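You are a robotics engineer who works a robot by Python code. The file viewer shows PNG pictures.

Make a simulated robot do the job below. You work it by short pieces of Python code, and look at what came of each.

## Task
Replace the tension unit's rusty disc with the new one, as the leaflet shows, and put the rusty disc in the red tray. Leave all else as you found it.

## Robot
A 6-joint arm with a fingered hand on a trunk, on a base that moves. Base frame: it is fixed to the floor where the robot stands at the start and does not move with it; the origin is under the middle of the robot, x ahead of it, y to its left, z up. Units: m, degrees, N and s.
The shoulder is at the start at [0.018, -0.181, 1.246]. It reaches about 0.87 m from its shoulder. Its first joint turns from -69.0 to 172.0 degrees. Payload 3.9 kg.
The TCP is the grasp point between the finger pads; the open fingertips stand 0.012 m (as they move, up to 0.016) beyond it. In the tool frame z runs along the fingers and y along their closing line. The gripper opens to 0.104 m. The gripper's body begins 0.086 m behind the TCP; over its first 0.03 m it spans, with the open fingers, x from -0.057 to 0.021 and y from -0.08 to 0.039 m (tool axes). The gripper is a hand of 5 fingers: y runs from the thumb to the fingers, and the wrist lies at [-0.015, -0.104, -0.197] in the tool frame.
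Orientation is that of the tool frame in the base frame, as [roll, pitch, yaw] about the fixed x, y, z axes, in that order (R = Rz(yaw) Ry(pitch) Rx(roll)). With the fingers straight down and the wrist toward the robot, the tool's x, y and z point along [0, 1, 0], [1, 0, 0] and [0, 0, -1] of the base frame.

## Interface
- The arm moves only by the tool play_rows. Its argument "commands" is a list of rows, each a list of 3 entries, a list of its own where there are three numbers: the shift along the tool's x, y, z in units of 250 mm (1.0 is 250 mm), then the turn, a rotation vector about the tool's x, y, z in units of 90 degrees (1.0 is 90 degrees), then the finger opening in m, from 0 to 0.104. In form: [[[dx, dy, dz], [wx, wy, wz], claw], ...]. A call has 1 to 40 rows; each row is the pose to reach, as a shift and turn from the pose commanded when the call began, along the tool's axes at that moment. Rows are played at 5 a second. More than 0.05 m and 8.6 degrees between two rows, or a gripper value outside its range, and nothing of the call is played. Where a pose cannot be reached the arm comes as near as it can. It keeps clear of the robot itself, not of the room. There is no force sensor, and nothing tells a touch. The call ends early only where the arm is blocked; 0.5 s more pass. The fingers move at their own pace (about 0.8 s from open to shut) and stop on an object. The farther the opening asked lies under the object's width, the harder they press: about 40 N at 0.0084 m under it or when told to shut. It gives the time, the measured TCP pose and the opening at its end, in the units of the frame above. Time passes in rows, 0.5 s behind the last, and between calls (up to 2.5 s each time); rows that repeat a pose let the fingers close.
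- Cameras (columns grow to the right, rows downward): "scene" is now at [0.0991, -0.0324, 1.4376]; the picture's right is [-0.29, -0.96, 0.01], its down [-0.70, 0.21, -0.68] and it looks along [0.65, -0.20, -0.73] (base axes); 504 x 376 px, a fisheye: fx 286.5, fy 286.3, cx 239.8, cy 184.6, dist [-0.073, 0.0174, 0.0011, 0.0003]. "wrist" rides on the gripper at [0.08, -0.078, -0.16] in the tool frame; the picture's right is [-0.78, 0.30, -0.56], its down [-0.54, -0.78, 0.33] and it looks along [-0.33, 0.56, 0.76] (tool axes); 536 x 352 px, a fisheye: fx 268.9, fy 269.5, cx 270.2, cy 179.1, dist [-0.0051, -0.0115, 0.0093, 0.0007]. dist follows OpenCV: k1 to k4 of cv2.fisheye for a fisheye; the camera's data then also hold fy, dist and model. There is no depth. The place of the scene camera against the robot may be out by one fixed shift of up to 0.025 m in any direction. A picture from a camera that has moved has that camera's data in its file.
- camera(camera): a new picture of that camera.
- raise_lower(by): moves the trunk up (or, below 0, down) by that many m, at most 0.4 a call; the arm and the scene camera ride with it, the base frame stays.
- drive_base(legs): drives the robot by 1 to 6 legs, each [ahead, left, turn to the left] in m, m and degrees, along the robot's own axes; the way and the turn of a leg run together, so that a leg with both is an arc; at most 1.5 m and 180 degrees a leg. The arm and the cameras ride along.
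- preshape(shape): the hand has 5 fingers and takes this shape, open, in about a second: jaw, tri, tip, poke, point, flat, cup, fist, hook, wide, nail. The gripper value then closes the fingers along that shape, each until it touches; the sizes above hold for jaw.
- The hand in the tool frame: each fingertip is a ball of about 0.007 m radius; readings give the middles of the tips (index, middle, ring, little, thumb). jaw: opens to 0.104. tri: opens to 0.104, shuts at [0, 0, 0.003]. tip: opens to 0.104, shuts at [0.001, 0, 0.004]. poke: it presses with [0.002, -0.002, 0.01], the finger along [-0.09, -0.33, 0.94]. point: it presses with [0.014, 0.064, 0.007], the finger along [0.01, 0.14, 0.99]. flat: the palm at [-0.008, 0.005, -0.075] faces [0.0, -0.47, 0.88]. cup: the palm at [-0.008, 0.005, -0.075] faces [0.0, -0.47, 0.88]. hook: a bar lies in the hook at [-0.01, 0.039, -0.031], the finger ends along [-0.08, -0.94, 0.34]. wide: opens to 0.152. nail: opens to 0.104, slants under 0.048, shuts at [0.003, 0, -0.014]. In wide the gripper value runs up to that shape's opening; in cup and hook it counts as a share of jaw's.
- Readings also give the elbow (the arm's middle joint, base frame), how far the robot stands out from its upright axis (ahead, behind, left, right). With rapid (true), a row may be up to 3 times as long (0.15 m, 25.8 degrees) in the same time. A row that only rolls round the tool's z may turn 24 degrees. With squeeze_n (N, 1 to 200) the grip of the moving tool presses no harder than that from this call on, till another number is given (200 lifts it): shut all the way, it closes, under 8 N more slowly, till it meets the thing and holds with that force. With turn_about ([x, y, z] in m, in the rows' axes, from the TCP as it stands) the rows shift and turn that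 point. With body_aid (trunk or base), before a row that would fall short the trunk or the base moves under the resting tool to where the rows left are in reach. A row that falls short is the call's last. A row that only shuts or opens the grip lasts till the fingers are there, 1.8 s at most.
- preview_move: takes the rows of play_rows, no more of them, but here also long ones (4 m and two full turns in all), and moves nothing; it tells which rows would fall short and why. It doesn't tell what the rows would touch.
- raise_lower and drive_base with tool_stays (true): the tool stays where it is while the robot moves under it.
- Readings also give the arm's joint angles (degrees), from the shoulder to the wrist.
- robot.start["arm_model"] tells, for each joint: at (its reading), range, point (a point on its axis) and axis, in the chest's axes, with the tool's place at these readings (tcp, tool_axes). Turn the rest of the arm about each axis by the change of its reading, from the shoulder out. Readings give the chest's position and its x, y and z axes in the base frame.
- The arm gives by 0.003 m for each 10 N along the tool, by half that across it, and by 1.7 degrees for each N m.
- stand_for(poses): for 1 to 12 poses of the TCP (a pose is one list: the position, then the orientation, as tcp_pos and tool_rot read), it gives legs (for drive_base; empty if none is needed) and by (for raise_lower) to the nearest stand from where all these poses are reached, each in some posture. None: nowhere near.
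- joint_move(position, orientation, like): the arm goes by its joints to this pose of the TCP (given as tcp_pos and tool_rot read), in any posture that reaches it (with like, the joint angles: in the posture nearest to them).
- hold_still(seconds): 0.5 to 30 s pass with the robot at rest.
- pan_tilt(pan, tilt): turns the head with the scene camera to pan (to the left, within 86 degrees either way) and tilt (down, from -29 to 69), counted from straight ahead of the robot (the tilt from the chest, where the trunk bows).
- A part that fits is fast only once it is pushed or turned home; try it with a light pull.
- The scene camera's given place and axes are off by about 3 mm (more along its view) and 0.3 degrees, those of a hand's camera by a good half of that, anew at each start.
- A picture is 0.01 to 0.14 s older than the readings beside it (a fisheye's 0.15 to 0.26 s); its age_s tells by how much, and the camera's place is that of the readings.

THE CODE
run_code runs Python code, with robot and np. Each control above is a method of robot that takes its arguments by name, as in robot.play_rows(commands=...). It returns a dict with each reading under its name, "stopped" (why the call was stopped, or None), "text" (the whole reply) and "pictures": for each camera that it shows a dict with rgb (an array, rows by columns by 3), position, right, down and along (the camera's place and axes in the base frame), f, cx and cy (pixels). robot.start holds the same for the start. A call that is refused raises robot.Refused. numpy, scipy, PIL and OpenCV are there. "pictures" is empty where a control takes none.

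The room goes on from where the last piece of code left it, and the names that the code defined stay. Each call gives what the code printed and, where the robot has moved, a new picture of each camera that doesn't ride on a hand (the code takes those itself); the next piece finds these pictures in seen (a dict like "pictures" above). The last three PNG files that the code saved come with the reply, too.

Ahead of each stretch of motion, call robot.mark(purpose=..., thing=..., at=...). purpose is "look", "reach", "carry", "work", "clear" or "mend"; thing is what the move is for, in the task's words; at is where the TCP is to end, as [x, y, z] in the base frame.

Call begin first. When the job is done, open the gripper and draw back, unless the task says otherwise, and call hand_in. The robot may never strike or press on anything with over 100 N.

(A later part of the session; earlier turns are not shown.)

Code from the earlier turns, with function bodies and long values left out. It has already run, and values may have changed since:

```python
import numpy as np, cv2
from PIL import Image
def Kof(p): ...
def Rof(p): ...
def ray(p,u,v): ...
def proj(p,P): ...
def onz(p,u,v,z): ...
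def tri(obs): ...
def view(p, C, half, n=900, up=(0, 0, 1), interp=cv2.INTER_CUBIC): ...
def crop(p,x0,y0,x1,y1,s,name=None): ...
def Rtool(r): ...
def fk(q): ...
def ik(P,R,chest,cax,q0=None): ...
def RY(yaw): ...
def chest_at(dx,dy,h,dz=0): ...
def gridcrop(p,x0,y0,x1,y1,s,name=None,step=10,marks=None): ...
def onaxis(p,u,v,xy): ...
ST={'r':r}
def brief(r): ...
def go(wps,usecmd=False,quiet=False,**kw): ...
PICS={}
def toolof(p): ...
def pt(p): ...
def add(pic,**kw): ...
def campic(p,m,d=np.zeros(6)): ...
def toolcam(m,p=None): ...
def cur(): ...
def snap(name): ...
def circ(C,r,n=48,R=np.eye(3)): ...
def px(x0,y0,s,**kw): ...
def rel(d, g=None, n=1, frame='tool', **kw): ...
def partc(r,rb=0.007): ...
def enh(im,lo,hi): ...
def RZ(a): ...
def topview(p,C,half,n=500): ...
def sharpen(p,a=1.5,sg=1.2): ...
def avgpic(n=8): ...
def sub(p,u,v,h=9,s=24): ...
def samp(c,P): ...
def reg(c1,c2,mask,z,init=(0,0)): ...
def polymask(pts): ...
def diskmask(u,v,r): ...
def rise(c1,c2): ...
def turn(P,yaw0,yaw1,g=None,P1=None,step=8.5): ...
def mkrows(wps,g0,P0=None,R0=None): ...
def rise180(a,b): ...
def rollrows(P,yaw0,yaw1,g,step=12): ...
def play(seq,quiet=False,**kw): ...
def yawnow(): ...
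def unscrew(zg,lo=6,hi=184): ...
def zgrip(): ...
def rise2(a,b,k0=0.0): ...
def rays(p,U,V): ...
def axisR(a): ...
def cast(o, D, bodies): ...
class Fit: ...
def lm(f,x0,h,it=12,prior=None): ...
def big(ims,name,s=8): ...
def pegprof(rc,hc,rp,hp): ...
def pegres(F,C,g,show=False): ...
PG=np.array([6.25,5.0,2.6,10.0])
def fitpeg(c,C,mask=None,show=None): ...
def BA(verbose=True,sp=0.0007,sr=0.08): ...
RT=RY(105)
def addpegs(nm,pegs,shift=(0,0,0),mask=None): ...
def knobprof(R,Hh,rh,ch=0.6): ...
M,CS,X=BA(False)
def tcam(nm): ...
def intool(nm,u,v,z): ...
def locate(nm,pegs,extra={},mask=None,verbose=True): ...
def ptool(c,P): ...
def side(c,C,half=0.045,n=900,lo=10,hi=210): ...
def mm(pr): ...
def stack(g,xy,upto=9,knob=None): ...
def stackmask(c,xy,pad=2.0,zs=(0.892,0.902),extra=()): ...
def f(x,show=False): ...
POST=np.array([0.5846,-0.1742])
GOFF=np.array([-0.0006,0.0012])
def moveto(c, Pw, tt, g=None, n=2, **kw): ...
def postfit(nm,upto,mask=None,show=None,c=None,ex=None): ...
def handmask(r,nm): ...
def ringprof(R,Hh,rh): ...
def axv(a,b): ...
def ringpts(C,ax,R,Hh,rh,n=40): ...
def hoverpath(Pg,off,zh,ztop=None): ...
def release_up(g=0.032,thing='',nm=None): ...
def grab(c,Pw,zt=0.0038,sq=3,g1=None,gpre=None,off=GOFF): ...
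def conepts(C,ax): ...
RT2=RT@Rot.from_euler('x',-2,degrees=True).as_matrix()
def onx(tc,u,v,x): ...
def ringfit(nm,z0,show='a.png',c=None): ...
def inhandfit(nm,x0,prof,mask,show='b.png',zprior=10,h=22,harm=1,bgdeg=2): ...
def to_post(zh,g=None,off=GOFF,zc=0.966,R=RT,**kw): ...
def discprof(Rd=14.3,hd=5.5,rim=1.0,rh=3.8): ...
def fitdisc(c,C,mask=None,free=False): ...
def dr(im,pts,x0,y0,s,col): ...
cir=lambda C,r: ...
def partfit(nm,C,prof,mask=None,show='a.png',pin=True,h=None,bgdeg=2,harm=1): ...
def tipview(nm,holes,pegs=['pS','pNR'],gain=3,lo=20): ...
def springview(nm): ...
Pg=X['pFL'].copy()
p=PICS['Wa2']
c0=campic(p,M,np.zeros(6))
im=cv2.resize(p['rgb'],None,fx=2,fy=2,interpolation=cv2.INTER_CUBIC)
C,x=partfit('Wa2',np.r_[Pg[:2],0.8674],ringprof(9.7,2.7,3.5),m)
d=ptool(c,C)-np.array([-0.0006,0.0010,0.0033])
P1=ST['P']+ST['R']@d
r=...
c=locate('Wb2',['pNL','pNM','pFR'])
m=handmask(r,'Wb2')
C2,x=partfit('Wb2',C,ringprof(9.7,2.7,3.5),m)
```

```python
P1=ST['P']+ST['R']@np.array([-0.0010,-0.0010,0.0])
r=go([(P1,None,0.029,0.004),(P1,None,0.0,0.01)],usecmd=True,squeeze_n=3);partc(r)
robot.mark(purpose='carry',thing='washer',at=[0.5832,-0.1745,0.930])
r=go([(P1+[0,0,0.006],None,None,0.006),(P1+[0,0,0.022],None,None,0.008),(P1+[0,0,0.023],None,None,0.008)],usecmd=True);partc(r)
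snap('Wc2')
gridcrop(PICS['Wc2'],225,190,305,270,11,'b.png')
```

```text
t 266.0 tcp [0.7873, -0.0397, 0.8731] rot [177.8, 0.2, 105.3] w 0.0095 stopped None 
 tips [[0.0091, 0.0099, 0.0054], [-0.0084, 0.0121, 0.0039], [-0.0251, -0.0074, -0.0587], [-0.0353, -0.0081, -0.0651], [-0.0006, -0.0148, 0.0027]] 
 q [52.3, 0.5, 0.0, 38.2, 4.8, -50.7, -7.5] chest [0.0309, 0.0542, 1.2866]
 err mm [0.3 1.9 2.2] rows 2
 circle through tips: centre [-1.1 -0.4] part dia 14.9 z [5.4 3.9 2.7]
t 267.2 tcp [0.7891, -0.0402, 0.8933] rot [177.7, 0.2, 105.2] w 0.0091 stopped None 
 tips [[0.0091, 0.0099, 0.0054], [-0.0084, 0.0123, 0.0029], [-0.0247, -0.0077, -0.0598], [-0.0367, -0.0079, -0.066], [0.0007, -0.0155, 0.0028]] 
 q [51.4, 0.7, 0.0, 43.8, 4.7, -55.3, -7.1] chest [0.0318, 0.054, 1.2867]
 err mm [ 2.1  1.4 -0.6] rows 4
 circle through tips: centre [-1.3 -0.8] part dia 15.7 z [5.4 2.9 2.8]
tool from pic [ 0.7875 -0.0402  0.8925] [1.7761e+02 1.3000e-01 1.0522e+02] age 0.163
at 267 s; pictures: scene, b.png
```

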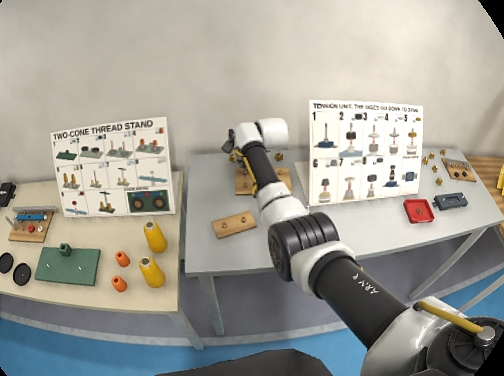

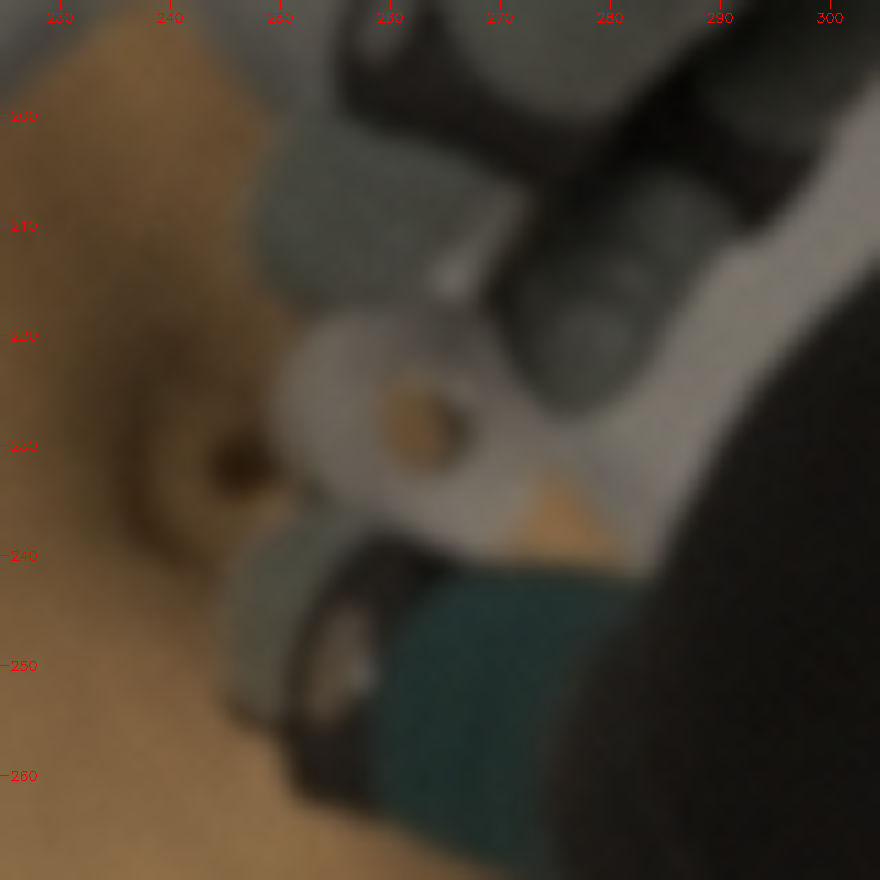

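```python
r=to_post(0.949,off=np.array([-0.0010,0.0015]),zc=0.962,R=RT2,usecmd=True);partc(r)
snap('Wd2');c=locate('Wd2',['pS','pNR','pNL'])
print('post tip in tool',(ptool(c,[*POST,0.9365])*1e3).round(1))
p=PICS['Wd2'];tc=tcam('Wd2')
im=gridcrop(p,215,205,285,260,14,None);im=np.clip(im.astype(float)*1.3,0,255).astype(np.uint8)
dr(im,[proj(c,q) for q in cir([*POST,0.9365],.0025)],215,205,14,(0,255,0))
dr(im,[proj(c,q) for q in cir([*POST,0.9083],.011)],215,205,14,(0,0,255))
Image.fromarray(im).save('a.png')
```

```text
t 270.1 tcp [0.5842, -0.1743, 0.948] rot [177.7, 0.2, 105.3] w 0.0091 stopped None 
 tips [[0.0091, 0.0099, 0.0054], [-0.0084, 0.0123, 0.0029], [-0.0247, -0.0077, -0.0598], [-0.0367, -0.0079, -0.066], [0.0007, -0.0155, 0.0028]] 
 q [10.1, 26.9, 0.0, 115.6, 26.4, -82.9, 6.6] chest [0.0308, 0.0527, 1.2875]
 err mm [ 1.3 -0.7 -1. ] rows 12
 circle through tips: centre [-1.3 -0.8] part dia 15.7 z [5.4 2.9 2.8]
tool from pic [ 0.5828 -0.1734  0.9476] [1.7776e+02 1.6000e-01 1.0532e+02] age 0.169
locate Wd2 [1.3 0.  0.4] [ 0.01 -0.03  0.02] res [-0.   0.3 -0.1 -0.2  0.3 -0.2] tool [ 0.5841 -0.1734  0.948 ]
post tip in tool [-0.9 -0.2 11.5]
at 270 s; pictures: scene, a.png
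```

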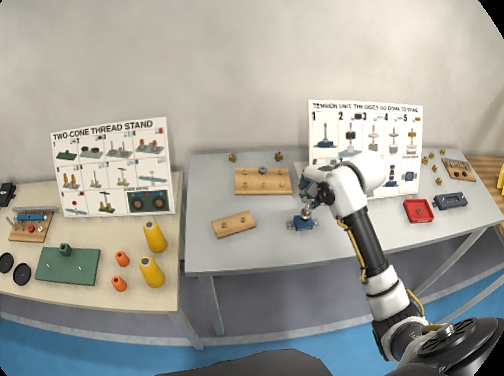

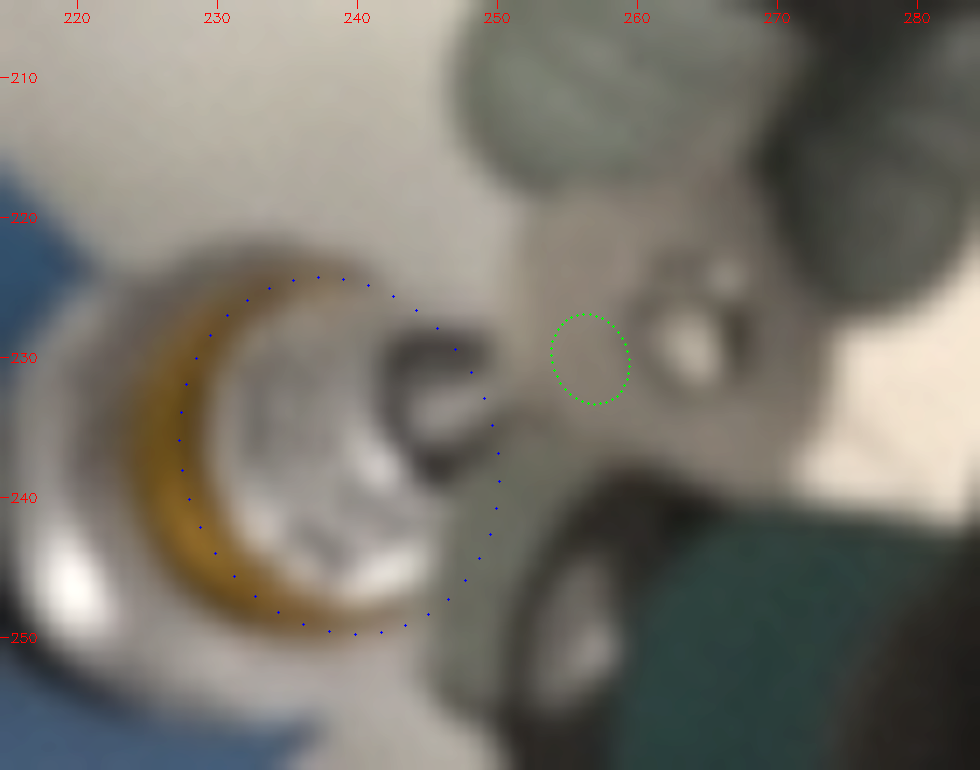

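```python
for z in (2.5,3.5,5.0): print(z,(intool('Wd2',262.9,228.3,z*1e-3)*1e3).round(1))
m=~(diskmask(257,207.5,11.5)|diskmask(277.5,219,10)|diskmask(256,246,13)|polymask([(256,237),(300,240),(300,270),(256,270)]))&diskmask(262,228,15)
x=inhandfit('Wc2',[-1,0,3.5,0,0,9.7,2.7,3.5],lambda q:ringprof(*q),m,zprior=1,h=18)
x=inhandfit('Wd2',[-1,0,3.5,0,0,9.7,2.7,3.5],lambda q:ringprof(*q),m&~diskmask(243,234,9),show='a.png',zprior=1,h=18)
```

```text
2.5 [-0.9 -0.5  2.5]
3.5 [-1.4 -0.   3.5]
5.0 [-2.1  0.7  5. ]
in hand [ -0.   -1.5   2.3 -16.1  -5.    9.7   4.    4.1] 5.43
in hand [-1.  -0.9  1.7 15.5 14.3  8.2  3.   3.2] 6.65
at 270 s; pictures: b.png, a.png
```

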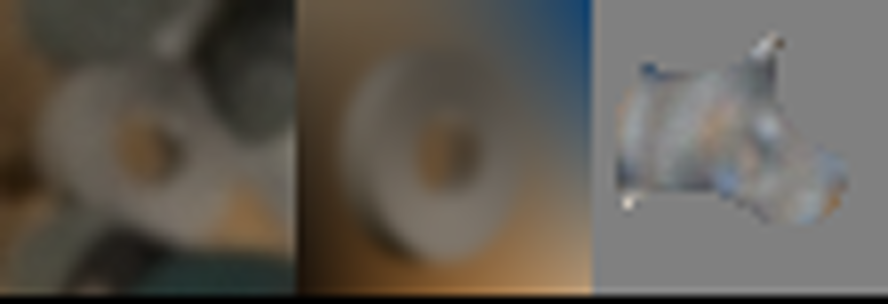

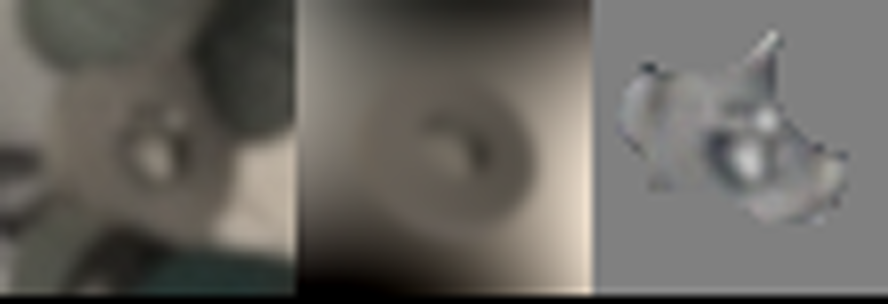

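```python
P1=ST['P']+ST['R']@np.array([0.0003,0.0001,0.0055])
r=go([(P1+[0,0,0.002],None,None,0.012),(P1+[0,0,0.0004],None,None,0.01),(P1,None,None,0.01)],usecmd=True,quiet=True)
snap('We2');c=tipview('We2',[(-1.3,-0.1,4.7,3.5),(-1.3,-0.1,2.0,3.5)],pegs=['pS','pNR','pNL'],gain=2,lo=30)
```

```text
err mm [ 1.6 -0.5  1.6] rows 3
tool from pic [ 0.5838 -0.1732  0.9421] [177.76   0.23 105.3 ] age 0.171
locate We2 [0.6 0.3 1.6] [ 0.01 -0.03  0.02] res [-0.   0.3 -0.2 -0.1  0.3 -0.3] tool [ 0.5844 -0.1729  0.9437]
post tip in tool [-1.3 -0.4  7.2]
at 271 s; pictures: scene, b.png
```

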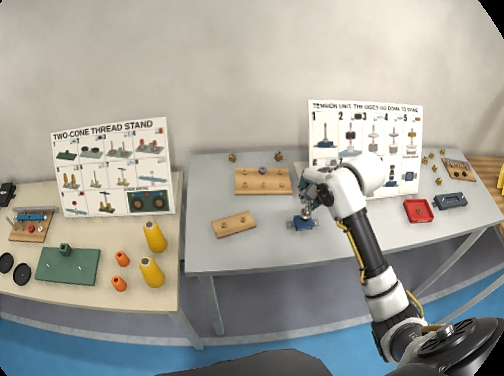

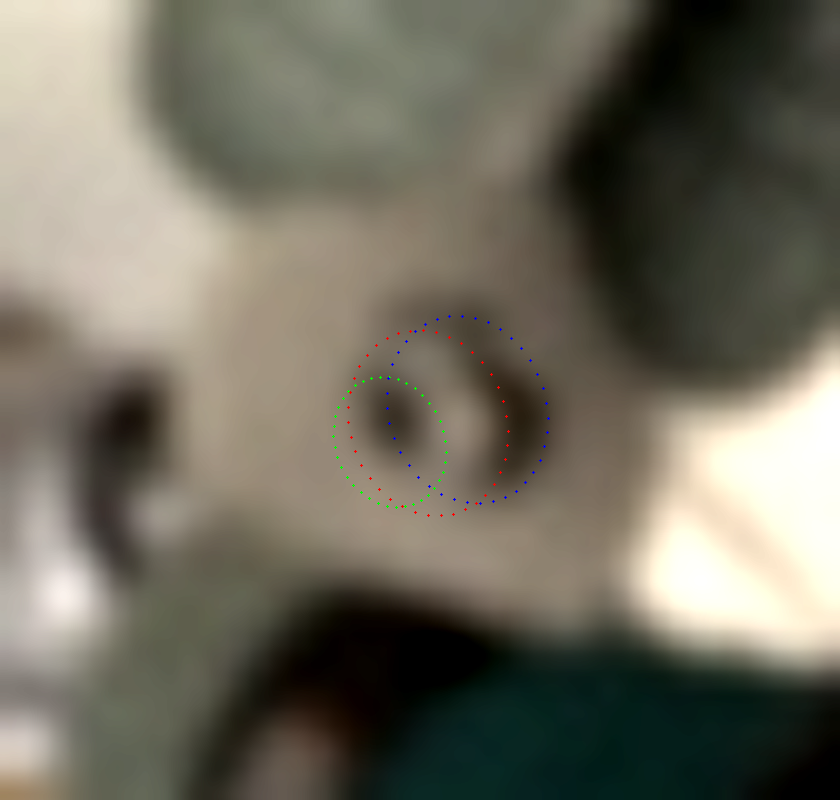

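```python
r=rel([0.0,-0.0001,0.0075],None,3);partc(r)
snap('Wf2');c=tipview('Wf2',[(-1.3,-0.1,4.7,3.5),(-1.3,-0.1,2.0,3.5)],pegs=['pS','pNR','pNL'],gain=2,lo=30)
```

```text
t 271.9 tcp [0.5835, -0.1727, 0.937] rot [177.7, 0.2, 105.2] w 0.0094 stopped None 
 tips [[0.0096, 0.0112, 0.0047], [-0.0084, 0.0123, 0.0029], [-0.0245, -0.0059, -0.0608], [-0.0365, -0.0081, -0.0671], [0.0013, -0.0146, 0.0026]] 
 q [9.2, 25.9, 0.0, 114.4, 25.5, -81.1, 5.7] chest [0.0309, 0.0528, 1.2875]
 err mm [0.2 0.5 1. ] rows 3
 circle through tips: centre [-0.1  0.1] part dia 15.5 z [4.7 2.9 2.6]
tool from pic [ 0.5839 -0.1729  0.9347] [177.73   0.27 105.22] age 0.173
locate Wf2 [0.3 0.5 1.4] [ 0.01 -0.03  0.02] res [ 0.   0.3 -0.1 -0.1  0.1 -0.4] tool [ 0.5843 -0.1725  0.9361]
post tip in tool [-1.7 -0.1 -0.4]
at 272 s; pictures: scene, b.png
```

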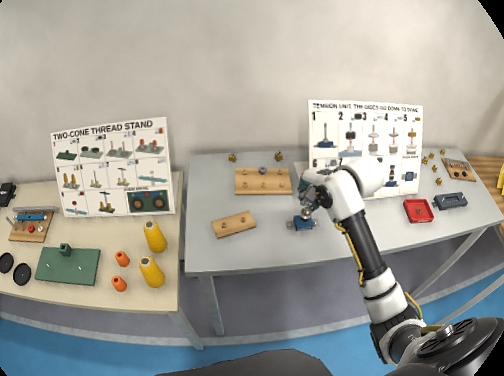

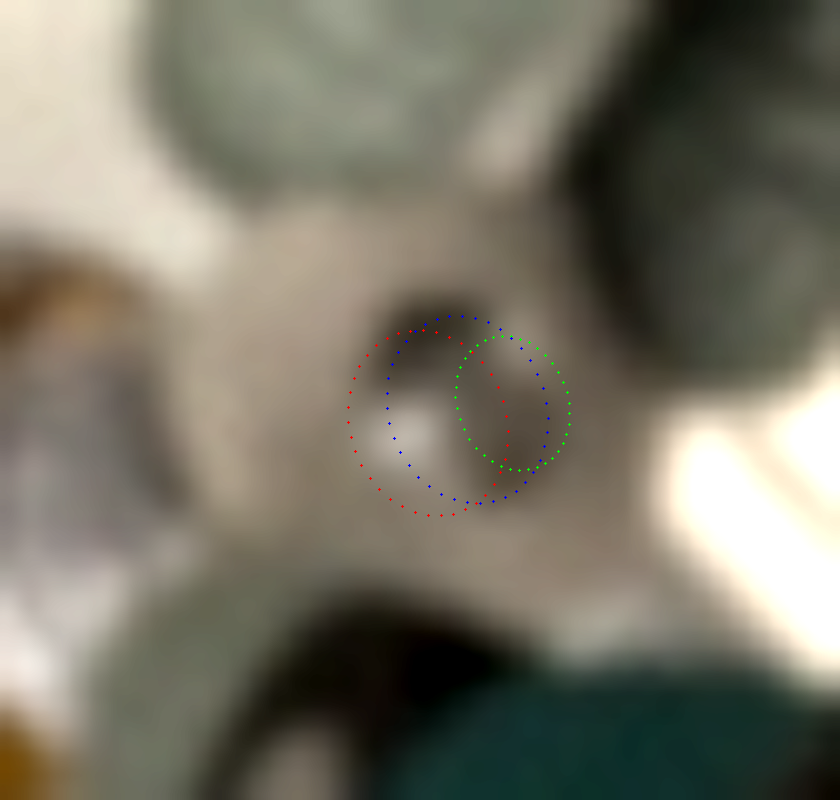

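```python
P0=ST['P'].copy();R=ST['R'];P1=P0+np.array([0,0,-0.0072])+R@np.array([-0.0005,0,0])
r=go([(P1+[0,0,0.002],None,None,0.005),(P1,None,None,0.01)],usecmd=True,quiet=True);partc(r)
robot.mark(purpose='clear',thing='washer',at=[float(P1[0]),float(P1[1]),0.957])
r=go([(P1,None,0.030,0.01),(P1+[0,0,0.012],None,None,0.013),(np.r_[P1[:2],0.954],None,None,0.025),(np.r_[P1[:2],0.9565],None,None,0.025),(np.r_[P1[:2],0.957],None,None,0.025)],usecmd=True,quiet=True)
snap('Wg2');c=locate('Wg2',['pS','pNR','pNL'])
im=gridcrop(PICS['Wg2'],205,205,275,260,14,None)
dr(im,[proj(c,q) for q in cir([*POST,0.9365],.0025)],205,205,14,(0,255,0));dr(im,[proj(c,q) for q in cir([*POST,0.9263],.0097)],205,205,14,(255,0,0));dr(im,[proj(c,q) for q in cir([*POST,0.9083],.011)],205,205,14,(0,0,255))
Image.fromarray(im).save('a.png')
outs=[]
for nm in ['V','V2','K1','K5']:
    print(nm,PICS[nm]['r']['tcp_pos'],PICS[nm]['r']['tool_rot'],nm in CS)
```

```text
err mm [ 0.6 -0.  -0.1] rows 3
 circle through tips: centre [-0.2 -1. ] part dia 17.3 z [4.7 2.9 3.5]
 err mm [ 0.2 -0.4 -1.4] rows 5
tool from pic [ 0.5836 -0.1742  0.9553] [177.73   0.21 105.31] age 0.179
locate Wg2 [0.9 0.1 0.3] [ 0.   -0.03  0.01] res [ 0.   0.3 -0.2 -0.2  0.3 -0.2] tool [ 0.5845 -0.1741  0.9555]
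V [0.5841, -0.1713, 0.9454] [-180.0, 1.1, -175.9] False
V2 [0.5801, -0.1724, 0.9575] [-179.7, 0.1, -176.1] False
K1 [0.7861, -0.0974, 0.9112] [-179.7, -0.1, 105.0] True
K5 [0.779, -0.102, 0.9074] [179.8, 0.1, 105.0] False
at 275 s; pictures: scene, a.png
```

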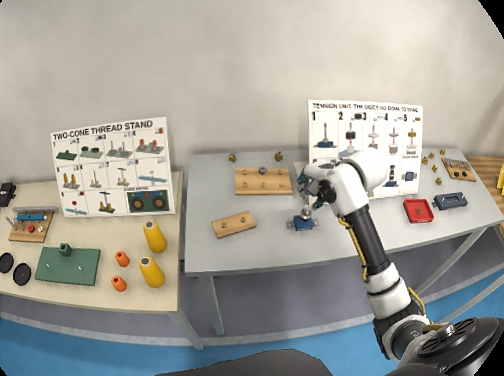

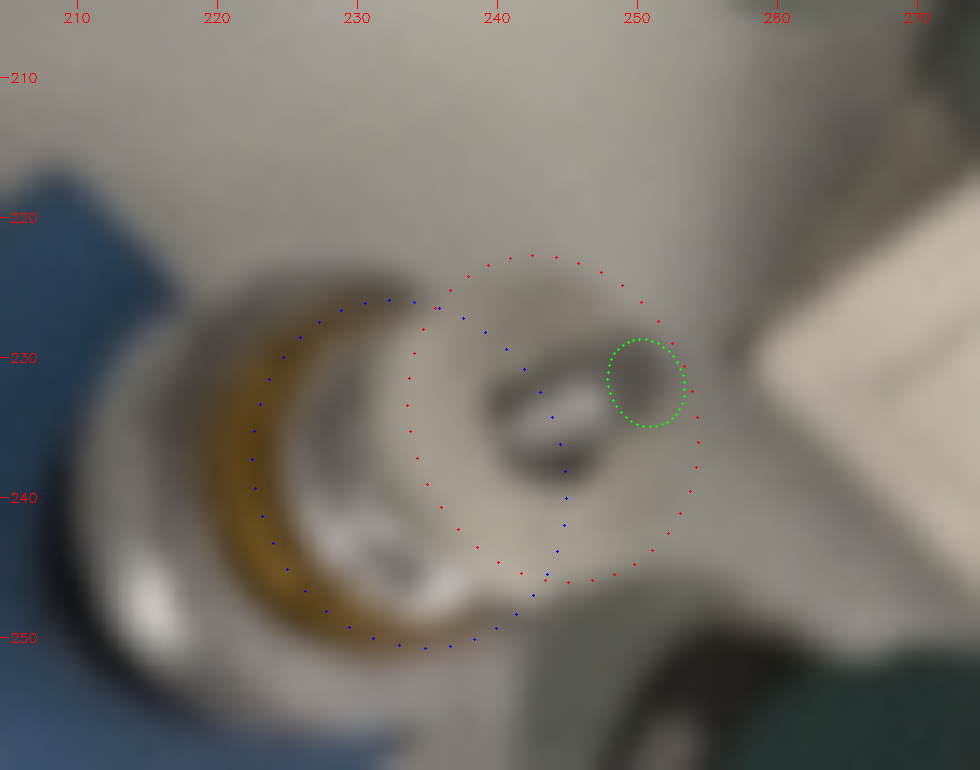

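```python
Pg=X['pFM'].copy()
H=np.r_[Pg[:2]-(RT@np.r_[GOFF,0.0])[:2]-[0.0015,0.0015],0.893]
robot.mark(purpose='reach',thing='knob',at=[float(H[0]),float(H[1]),0.875])
P=ST['P'];d=H-P;d[2]=0;u=d/np.linalg.norm(d)
r=go([(P+u*0.02+[0,0,0.001],RT,0.034,0.02),(P+d*0.55+[0,0,-0.012],RT,0.038,0.035),(H-u*0.028+[0,0,0.022],RT,None,0.035),(H-u*0.007+[0,0,0.010],RT,None,0.025),(H-u*0.001+[0,0,0.003],RT,None,0.025),(H+[0,0,0.0006],RT,None,0.02),(H,RT,None,0.02)],usecmd=True,squeeze_n=20)
snap('Ka')
p=PICS['Ka'];c0=campic(p,M,np.zeros(6))
im=cv2.resize(p['rgb'],None,fx=2,fy=2,interpolation=cv2.INTER_CUBIC)
for k in ['pS','pNL','pNM','pNR','pFR','pFM','pFL']:
    uv=proj(c0,X[k]);print(k,uv.round(1));dr(im,[uv],0,0,2,(0,255,0))
Image.fromarray(im).save('b.png')
```

```text
t 277.6 tcp [0.782, -0.0933, 0.891] rot [179.7, 0.2, 105.4] w 0.0366 stopped None 
 tips [[0.0089, 0.0257, 0.0038], [-0.0077, 0.0264, 0.0041], [-0.0252, -0.0063, -0.0552], [-0.0361, -0.0092, -0.0621], [-0.0001, -0.0268, 0.0035]] 
 q [50.4, 5.7, 0.0, 46.4, 10.1, -59.3, -10.9] chest [0.0316, 0.054, 1.2857]
 err mm [ 1.7  1.  -2. ] rows 12
tool from pic [ 0.7821 -0.092   0.8914] [1.7976e+02 1.7000e-01 1.0533e+02] age 0.168
pS [ 13.7 326.7]
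pNL [152.8 219.2]
pNM [202.9 278.4]
pNR [251.1 327.9]
pFR [289.1 279.6]
pFM [248.  232.6]
pFL [205.2 178.6]
at 278 s; pictures: scene, b.png
```

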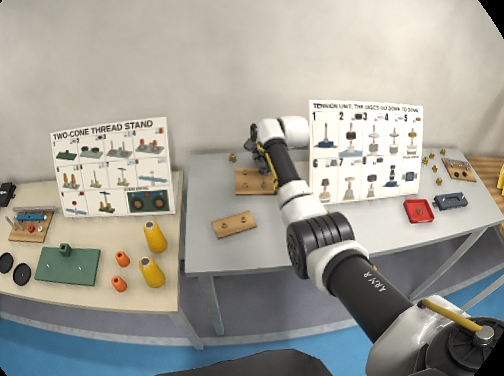

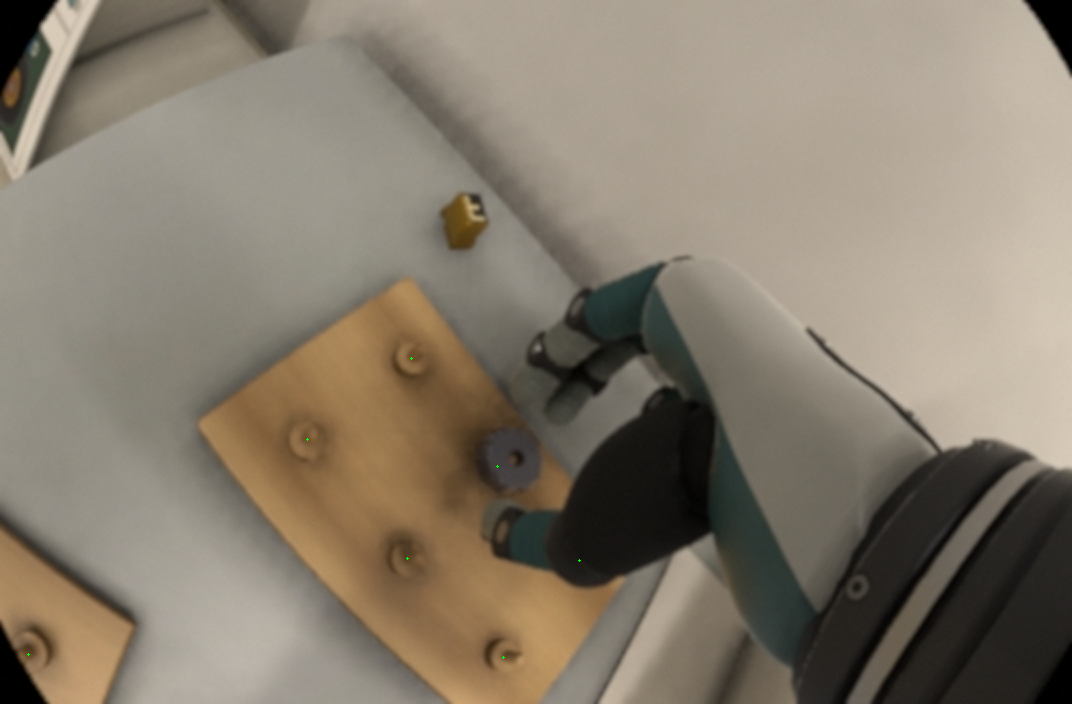

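```python
c=locate('Ka',['pNL','pNM','pNR','pFL'])
m=handmask(r,'Ka')
C,x=partfit('Ka',np.r_[Pg[:2],0.8765],knobprof(12,10.5,3.2),m,pin=False,h=22)
print(C,'knob top in tool',(ptool(c,C)*1e3).round(1))
```

```text
locate Ka [-0.   0.2 -0.2] [ 0.02 -0.   -0.07] res [ 0.1 -0.2  0.1 -0.1 -0.6  0.5 -0.   0. ] tool [ 0.7821 -0.0918  0.8912]
part [ 2.7 -0.6] 4.81
[ 0.78575306 -0.09367662  0.8765    ] knob top in tool [-2.8  3.  14.7]
at 278 s; pictures: a.png
```

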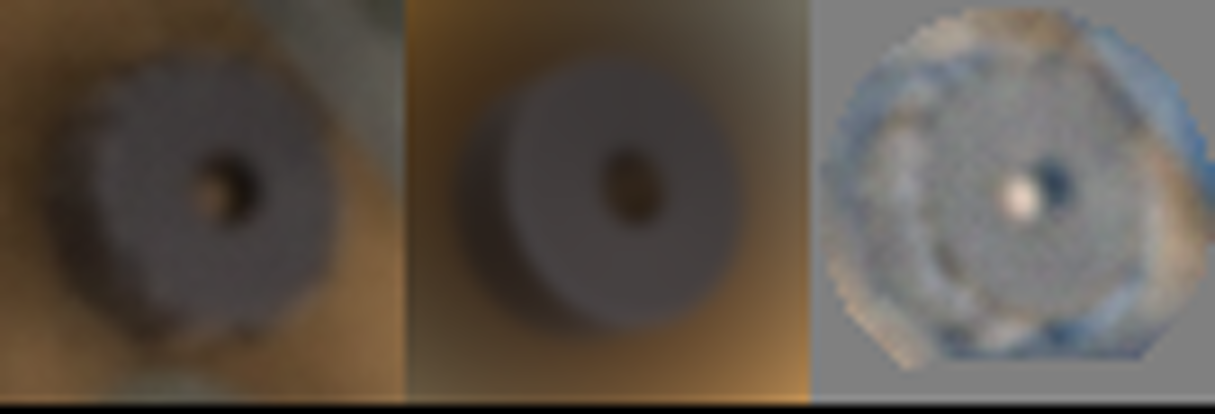

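```python
Pk=X['pFM'][:2]
F=Fit(c,proj(c,C),23,m,bgdeg=2,harm=1)
def f(x,sh=False):
    return F.res([(np.r_[Pk+x[:2]*1e-3,0.866+x[2]*1e-3],(0,0,1),knobprof(x[3],x[2],x[4])),(np.r_[Pk+x[5:7]*1e-3,0.8659],(0,0,1),pegprof(*PG))],sh,ao=(np.r_[Pk,0.860],0.012,0.006))
x,e=lm(f,[0.5,0,12.5,12,3.2,0,0],0.2,10,prior=lambda x:np.r_[x[:2]*5,x[5:7]*20]);print(x.round(2),e);big([f(x,True)],'a.png',9)
Ck=np.r_[Pk+x[:2]*1e-3,0.866+x[2]*1e-3/2];print('knob mid in tool',(ptool(c,Ck)*1e3).round(1),PG)
```

```text
[ 2.5  -0.11 10.5  12.49  3.75  1.12 -0.33] 3.83
knob mid in tool [-2.2  3.  20. ] [ 6.25  5.    2.6  10.  ]
at 278 s; pictures: a.png
```

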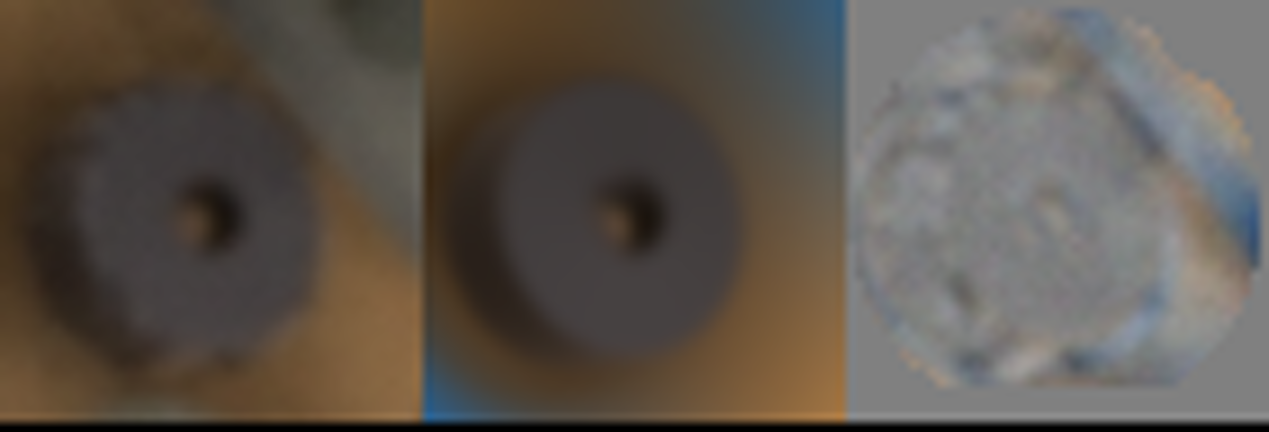

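```python
d=np.array([-0.0021,0.0028,0.0198])-np.array([-0.0004,0.0010,0.0036]);P1=ST['P']+ST['R']@d
r=go([(P1+[0,0,0.007],None,0.038,0.012),(P1+[0,0,0.0008],None,0.034,0.011),(P1,None,0.034,0.01)],usecmd=True,squeeze_n=20)
snap('Kb');c=locate('Kb',['pNL','pNM','pNR','pFL'])
m=handmask(r,'Kb')
C,x=partfit('Kb',np.r_[Ck[:2],0.8765],knobprof(12.4,10.5,3.7),m,pin=False,h=23)
print(C,'knob mid in tool',(ptool(c,C-[0,0,0.00525])*1e3).round(1))
```

```text
t 278.6 tcp [0.7831, -0.0955, 0.8773] rot [179.8, 0.2, 105.4] w 0.0339 stopped None 
 tips [[0.0083, 0.0239, 0.004], [-0.0088, 0.0246, 0.004], [-0.0252, -0.0063, -0.0552], [-0.0361, -0.0092, -0.0621], [0.0004, -0.0263, 0.0023]] 
 q [51.3, 5.9, 0.0, 41.8, 10.6, -55.8, -11.9] chest [0.0316, 0.0539, 1.2857]
 err mm [ 0.7 -0.   0.5] rows 3
tool from pic [ 0.7841 -0.0949  0.8767] [179.87   0.24 105.35] age 0.186
locate Kb [-0.6  1.  -0.9] [ 0.01 -0.02 -0.01] res [-0.7  0.9  0.2 -1.  -0.6 -0.   0.7 -0. ] tool [ 0.7835 -0.0939  0.8758]
part [ 0.2 -0.3] 4.25
[ 0.78582377 -0.09349018  0.8765    ] knob mid in tool [-0.2  2.4  4.6]
at 279 s; pictures: scene, a.png
```

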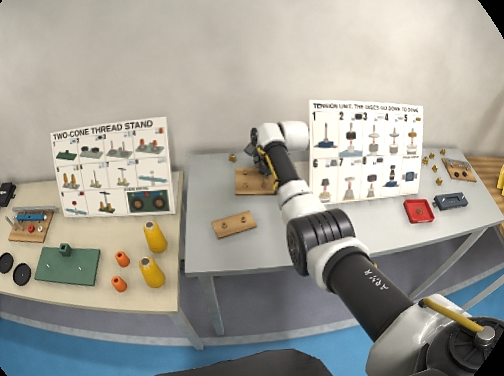

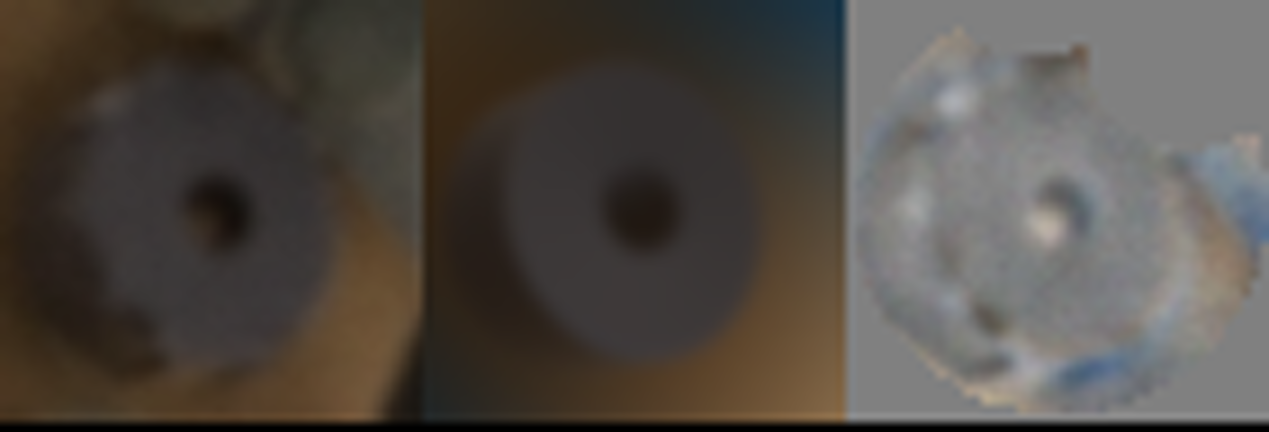

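```python
P1=ST['P']+ST['R']@np.array([0.0001,0.0016,0.0010])
r=go([(P1,None,0.034,0.004),(P1,None,0.030,0.004),(P1,None,0.0,0.01)],usecmd=True,squeeze_n=12);partc(r)
robot.mark(purpose='carry',thing='knob',at=[0.5832,-0.1745,0.940])
r=go([(P1+[0,0,0.007],None,None,0.007),(P1+[0,0,0.024],None,None,0.009),(P1+[0,0,0.025],None,None,0.008)],usecmd=True);partc(r)
snap('Kc')
gridcrop(PICS['Kc'],225,190,305,270,11,'b.png')
```

```text
t 280.5 tcp [0.7852, -0.0938, 0.8758] rot [179.8, 0.2, 105.4] w 0.0187 stopped None 
 tips [[0.0086, 0.0131, 0.0034], [-0.0089, 0.013, 0.0029], [-0.0244, -0.0073, -0.0582], [-0.0365, -0.0078, -0.0641], [0.0005, -0.0214, 0.0029]] 
 q [51.9, 5.8, 0.0, 40.4, 10.6, -55.0, -12.0] chest [0.0316, 0.0539, 1.2857]
 err mm [1.2 1.2 0. ] rows 3
 circle through tips: centre [-0.1 -3.1] part dia 22.7 z [3.4 2.9 2.9]
t 281.8 tcp [0.7847, -0.0943, 0.9018] rot [179.7, 0.2, 105.3] w 0.0164 stopped None 
 tips [[0.0089, 0.0127, 0.0037], [-0.0082, 0.0111, 0.0033], [-0.0249, -0.005, -0.065], [-0.0372, -0.0053, -0.07], [0.0005, -0.0214, 0.0029]] 
 q [51.4, 6.0, 0.0, 45.9, 10.2, -60.0, -11.0] chest [0.0317, 0.0539, 1.2857]
 err mm [0.7 0.7 1. ] rows 4
 circle through tips: centre [ 1.8 -3.6] part dia 21.6 z [3.7 3.3 2.9]
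tool from pic [ 0.7843 -0.0943  0.8984] [179.92   0.24 105.27] age 0.176
at 282 s; pictures: scene, b.png
```

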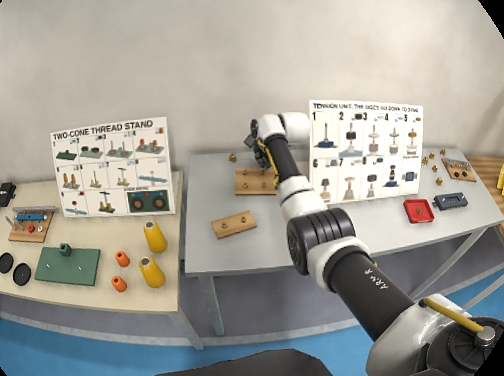

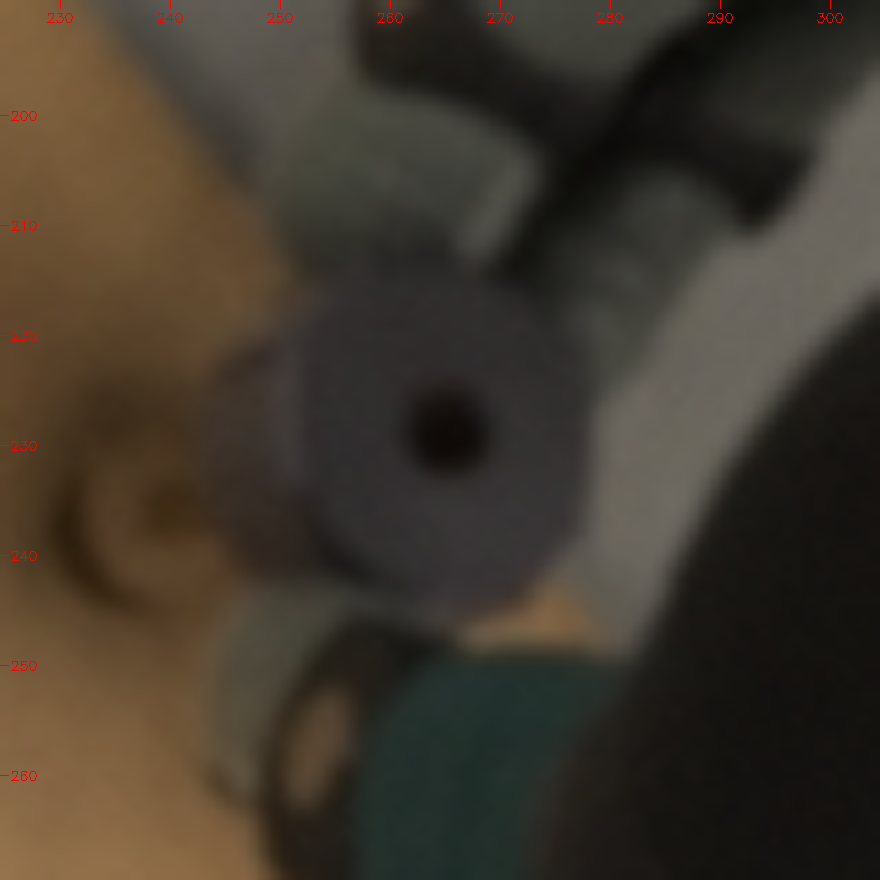

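```python
r=to_post(0.955,off=np.array([0.0006,-0.0012]),zc=0.968,R=RT,usecmd=True);partc(r)
snap('Kd');c=locate('Kd',['pS','pNR','pNL'])
print('post tip in tool',(ptool(c,[*POST,0.9365])*1e3).round(1))
p=PICS['Kd'];tc=tcam('Kd')
im=gridcrop(p,215,200,290,260,13,None);im=np.clip(im.astype(float)*1.3,0,255).astype(np.uint8)
dr(im,[proj(c,q) for q in cir([*POST,0.9365],.0025)],215,200,13,(0,255,0))
dr(im,[proj(c,q) for q in cir([*POST,0.9083],.011)],215,200,13,(0,0,255))
Image.fromarray(im).save('a.png')
```

```text
t 284.2 tcp [0.5868, -0.1755, 0.9537] rot [179.7, 0.1, 105.3] w 0.0165 stopped None 
 tips [[0.0089, 0.0127, 0.0037], [-0.0092, 0.0121, 0.0028], [-0.025, -0.0056, -0.066], [-0.0362, -0.0064, -0.0712], [0.0003, -0.0198, 0.0034]] 
 q [12.9, 26.2, 0.0, 114.3, 26.6, -86.6, 5.9] chest [0.0308, 0.0528, 1.2858]
 err mm [ 0.9 -1.  -1.3] rows 10
 circle through tips: centre [ 0.3 -2.4] part dia 20.8 z [3.7 2.8 3.4]
tool from pic [ 0.5864 -0.1751  0.9525] [1.7980e+02 1.4000e-01 1.0536e+02] age 0.174
locate Kd [1.8 1.7 1.3] [-0.   -0.02  0.02] res [-0.1 -0.   0.5 -1.  -0.2  0.2] tool [ 0.5883 -0.1734  0.9538]
post tip in tool [ 0.2 -3.8 17.3]
at 284 s; pictures: scene, a.png
```

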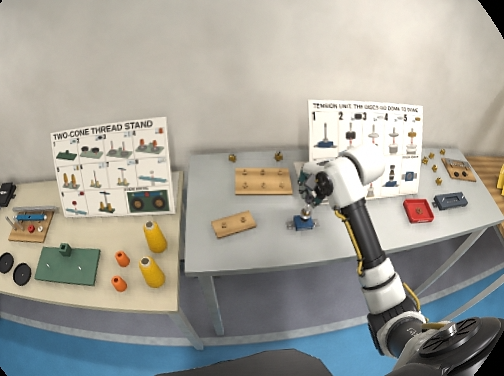

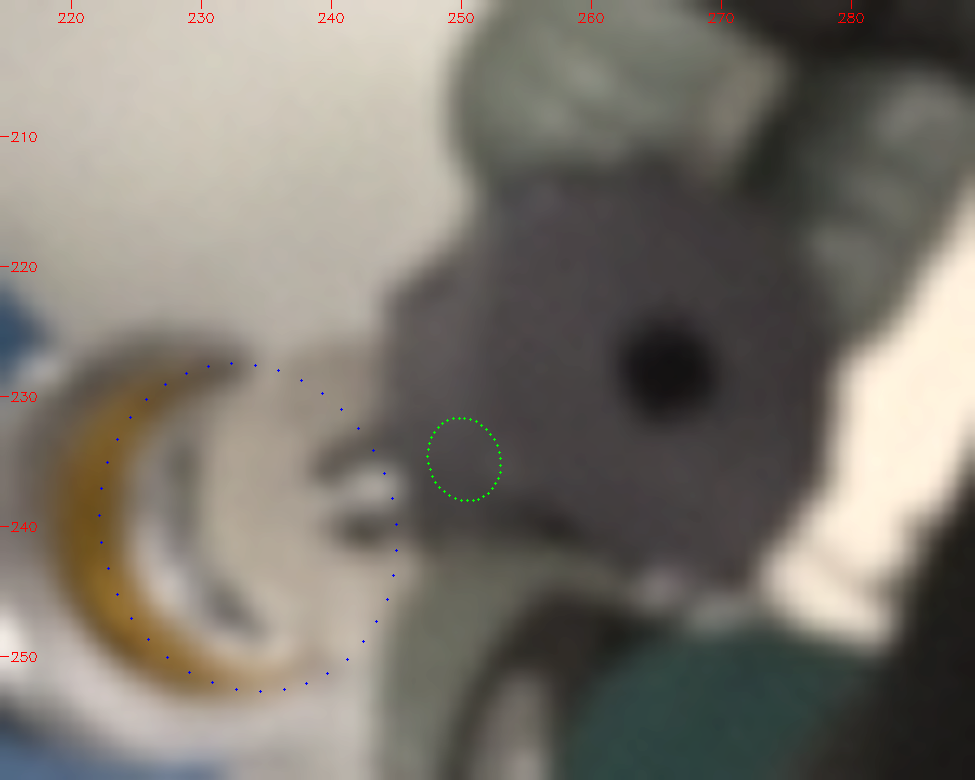

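```python
outs=[]
for nm in ['V2','K1','K3','Kb','Kc','Kd']:
    im=crop(PICS[nm],232,203,288,255,8);im=np.clip((im.astype(float)/255)**0.7*255*1.5,0,255).astype(np.uint8);cv2.putText(im,nm,(5,20),0,.7,(255,0,0),2);outs.append(im)
Image.fromarray(np.vstack([np.hstack(outs[:3]),np.hstack(outs[3:])])).save('a.png')
outs=[]
for nm in ['De','Rd','Sd2','Wd2']:
    cc=CS[nm];u,v=proj(cc,np.r_[X['pFM'][:2],0.872]);x0,y0=int(u)-15,int(v)-15
    im=crop(PICS[nm],x0,y0,x0+30,y0+30,11);outs.append(im)
Image.fromarray(np.hstack(outs)).save('b.png')
```

```text
at 284 s; pictures: a.png, b.png
```

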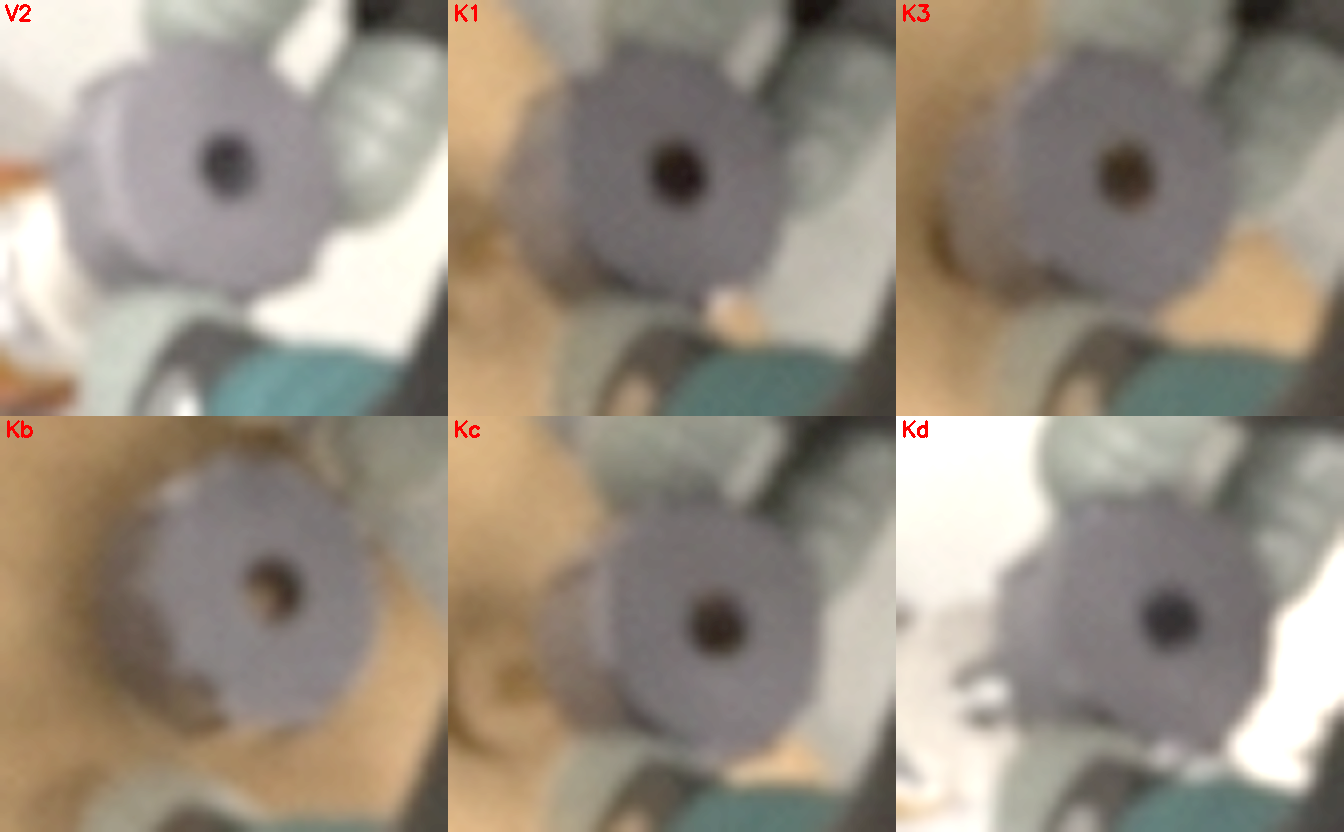

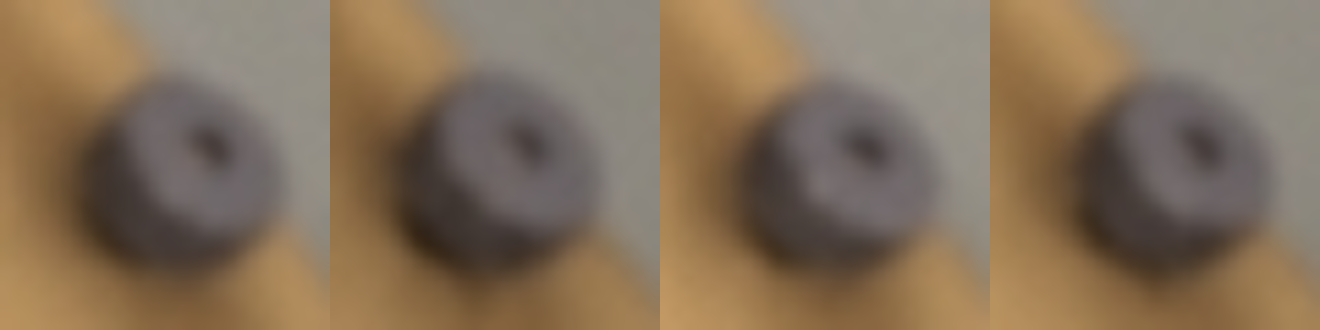

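```python
for z in (-2.6,-1.6,-0.6): print(z,(intool('Kd',265.8,228.0,z*1e-3)*1e3).round(1))
m=~(diskmask(258,203,11)|diskmask(282,213,9.5)|polymask([(243,241),(256,241),(262,245),(300,247),(300,280),(243,280)]))&diskmask(262,229,21)&~diskmask(238,239,8)
x=inhandfit('Kd',[0.3,-2.0,-1.6,0,0,12.2,10.5,3.2],lambda q:knobprof(*q),m,zprior=3,h=24)
Pp=postfit('Kd',7,~(diskmask(262,229,22)|polymask([(243,241),(256,241),(262,245),(300,247),(300,280),(243,280)])),'a.png')
print((ptool(c,[*Pp,0.9365])*1e3).round(1))
```

```text
-2.6 [-0.5 -1.6 -2.6]
-1.6 [-1.  -1.1 -1.6]
-0.6 [-1.5 -0.6 -0.6]
in hand [ 0.4 -0.3 -1.6  1.4  4.7 12.9 10.1  3.7] 9.1
post offset [-0.5  0.2] 7.54
[ 0.5 -4.3 17.3]
at 284 s; pictures: b.png, a.png
```

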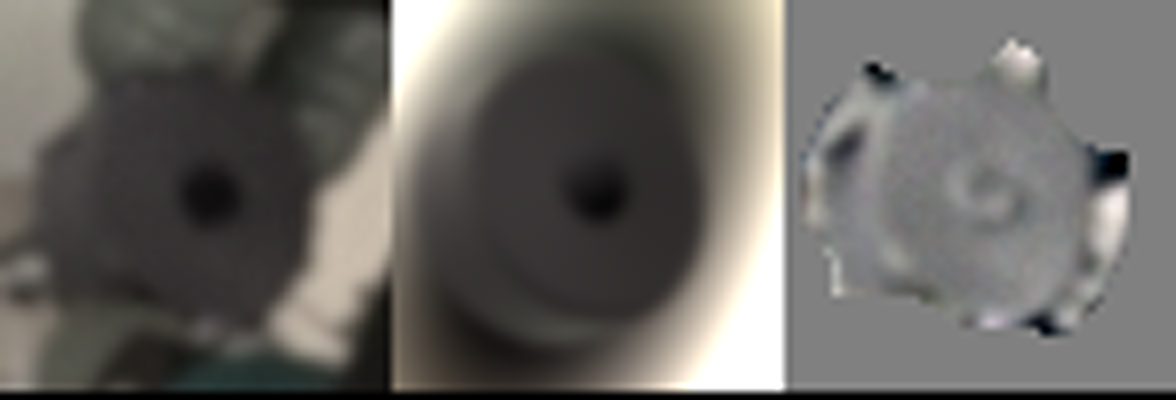

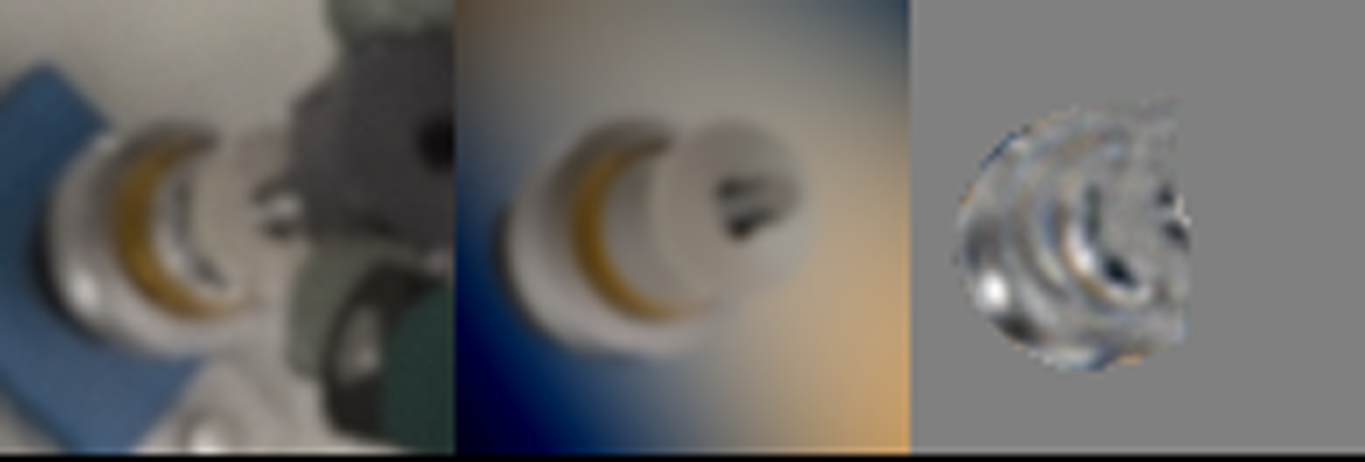

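```python
P1=ST['P']+ST['R']@np.array([0.0010,-0.0026,0.0066])
r=go([(P1+[0,0,0.0025],None,None,0.012),(P1+[0,0,0.0005],None,None,0.01),(P1,None,None,0.01)],usecmd=True,quiet=True);partc(r)
def knobview(nm):
    c=locate(nm,['pS','pNR','pNL']);print('post tip in tool',(ptool(c,[*POST,0.9365])*1e3).round(1))
    p=PICS[nm];tc=tcam(nm)
    im=gridcrop(p,220,200,295,260,13,None);im=np.clip((im.astype(float)/255)**0.7*255*1.3,0,255).astype(np.uint8)
    dr(im,[proj(c,q) for q in cir([*POST,0.9365],.0025)],220,200,13,(0,255,0));dr(im,[proj(tc,q) for q in cir([-0.0007,-0.0013,-0.0016],.003)],220,200,13,(255,0,0))
    dr(im,[proj(c,q) for q in cir([*POST,0.9083],.011)],220,200,13,(0,0,255));dr(im,[proj(c,q) for q in cir([*POST,0.9263],.0097)],220,200,13,(255,255,0))
    Image.fromarray(im).save('a.png');return c
snap('Ke');c=knobview('Ke')
```

```text
err mm [ 2. -0. -1.] rows 3
 circle through tips: centre [ 0.3 -2.4] part dia 20.8 z [3.7 2.8 3.4]
tool from pic [ 0.5845 -0.174   0.946 ] [179.87   0.3  105.39] age 0.166
locate Ke [1.3 0.5 2.4] [ 0.01 -0.06  0.03] res [-0.1  0.4 -0.  -0.3  0.5 -0.5] tool [ 0.5858 -0.1735  0.9484]
post tip in tool [-0.3 -1.3 11.9]
at 285 s; pictures: scene, a.png
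```

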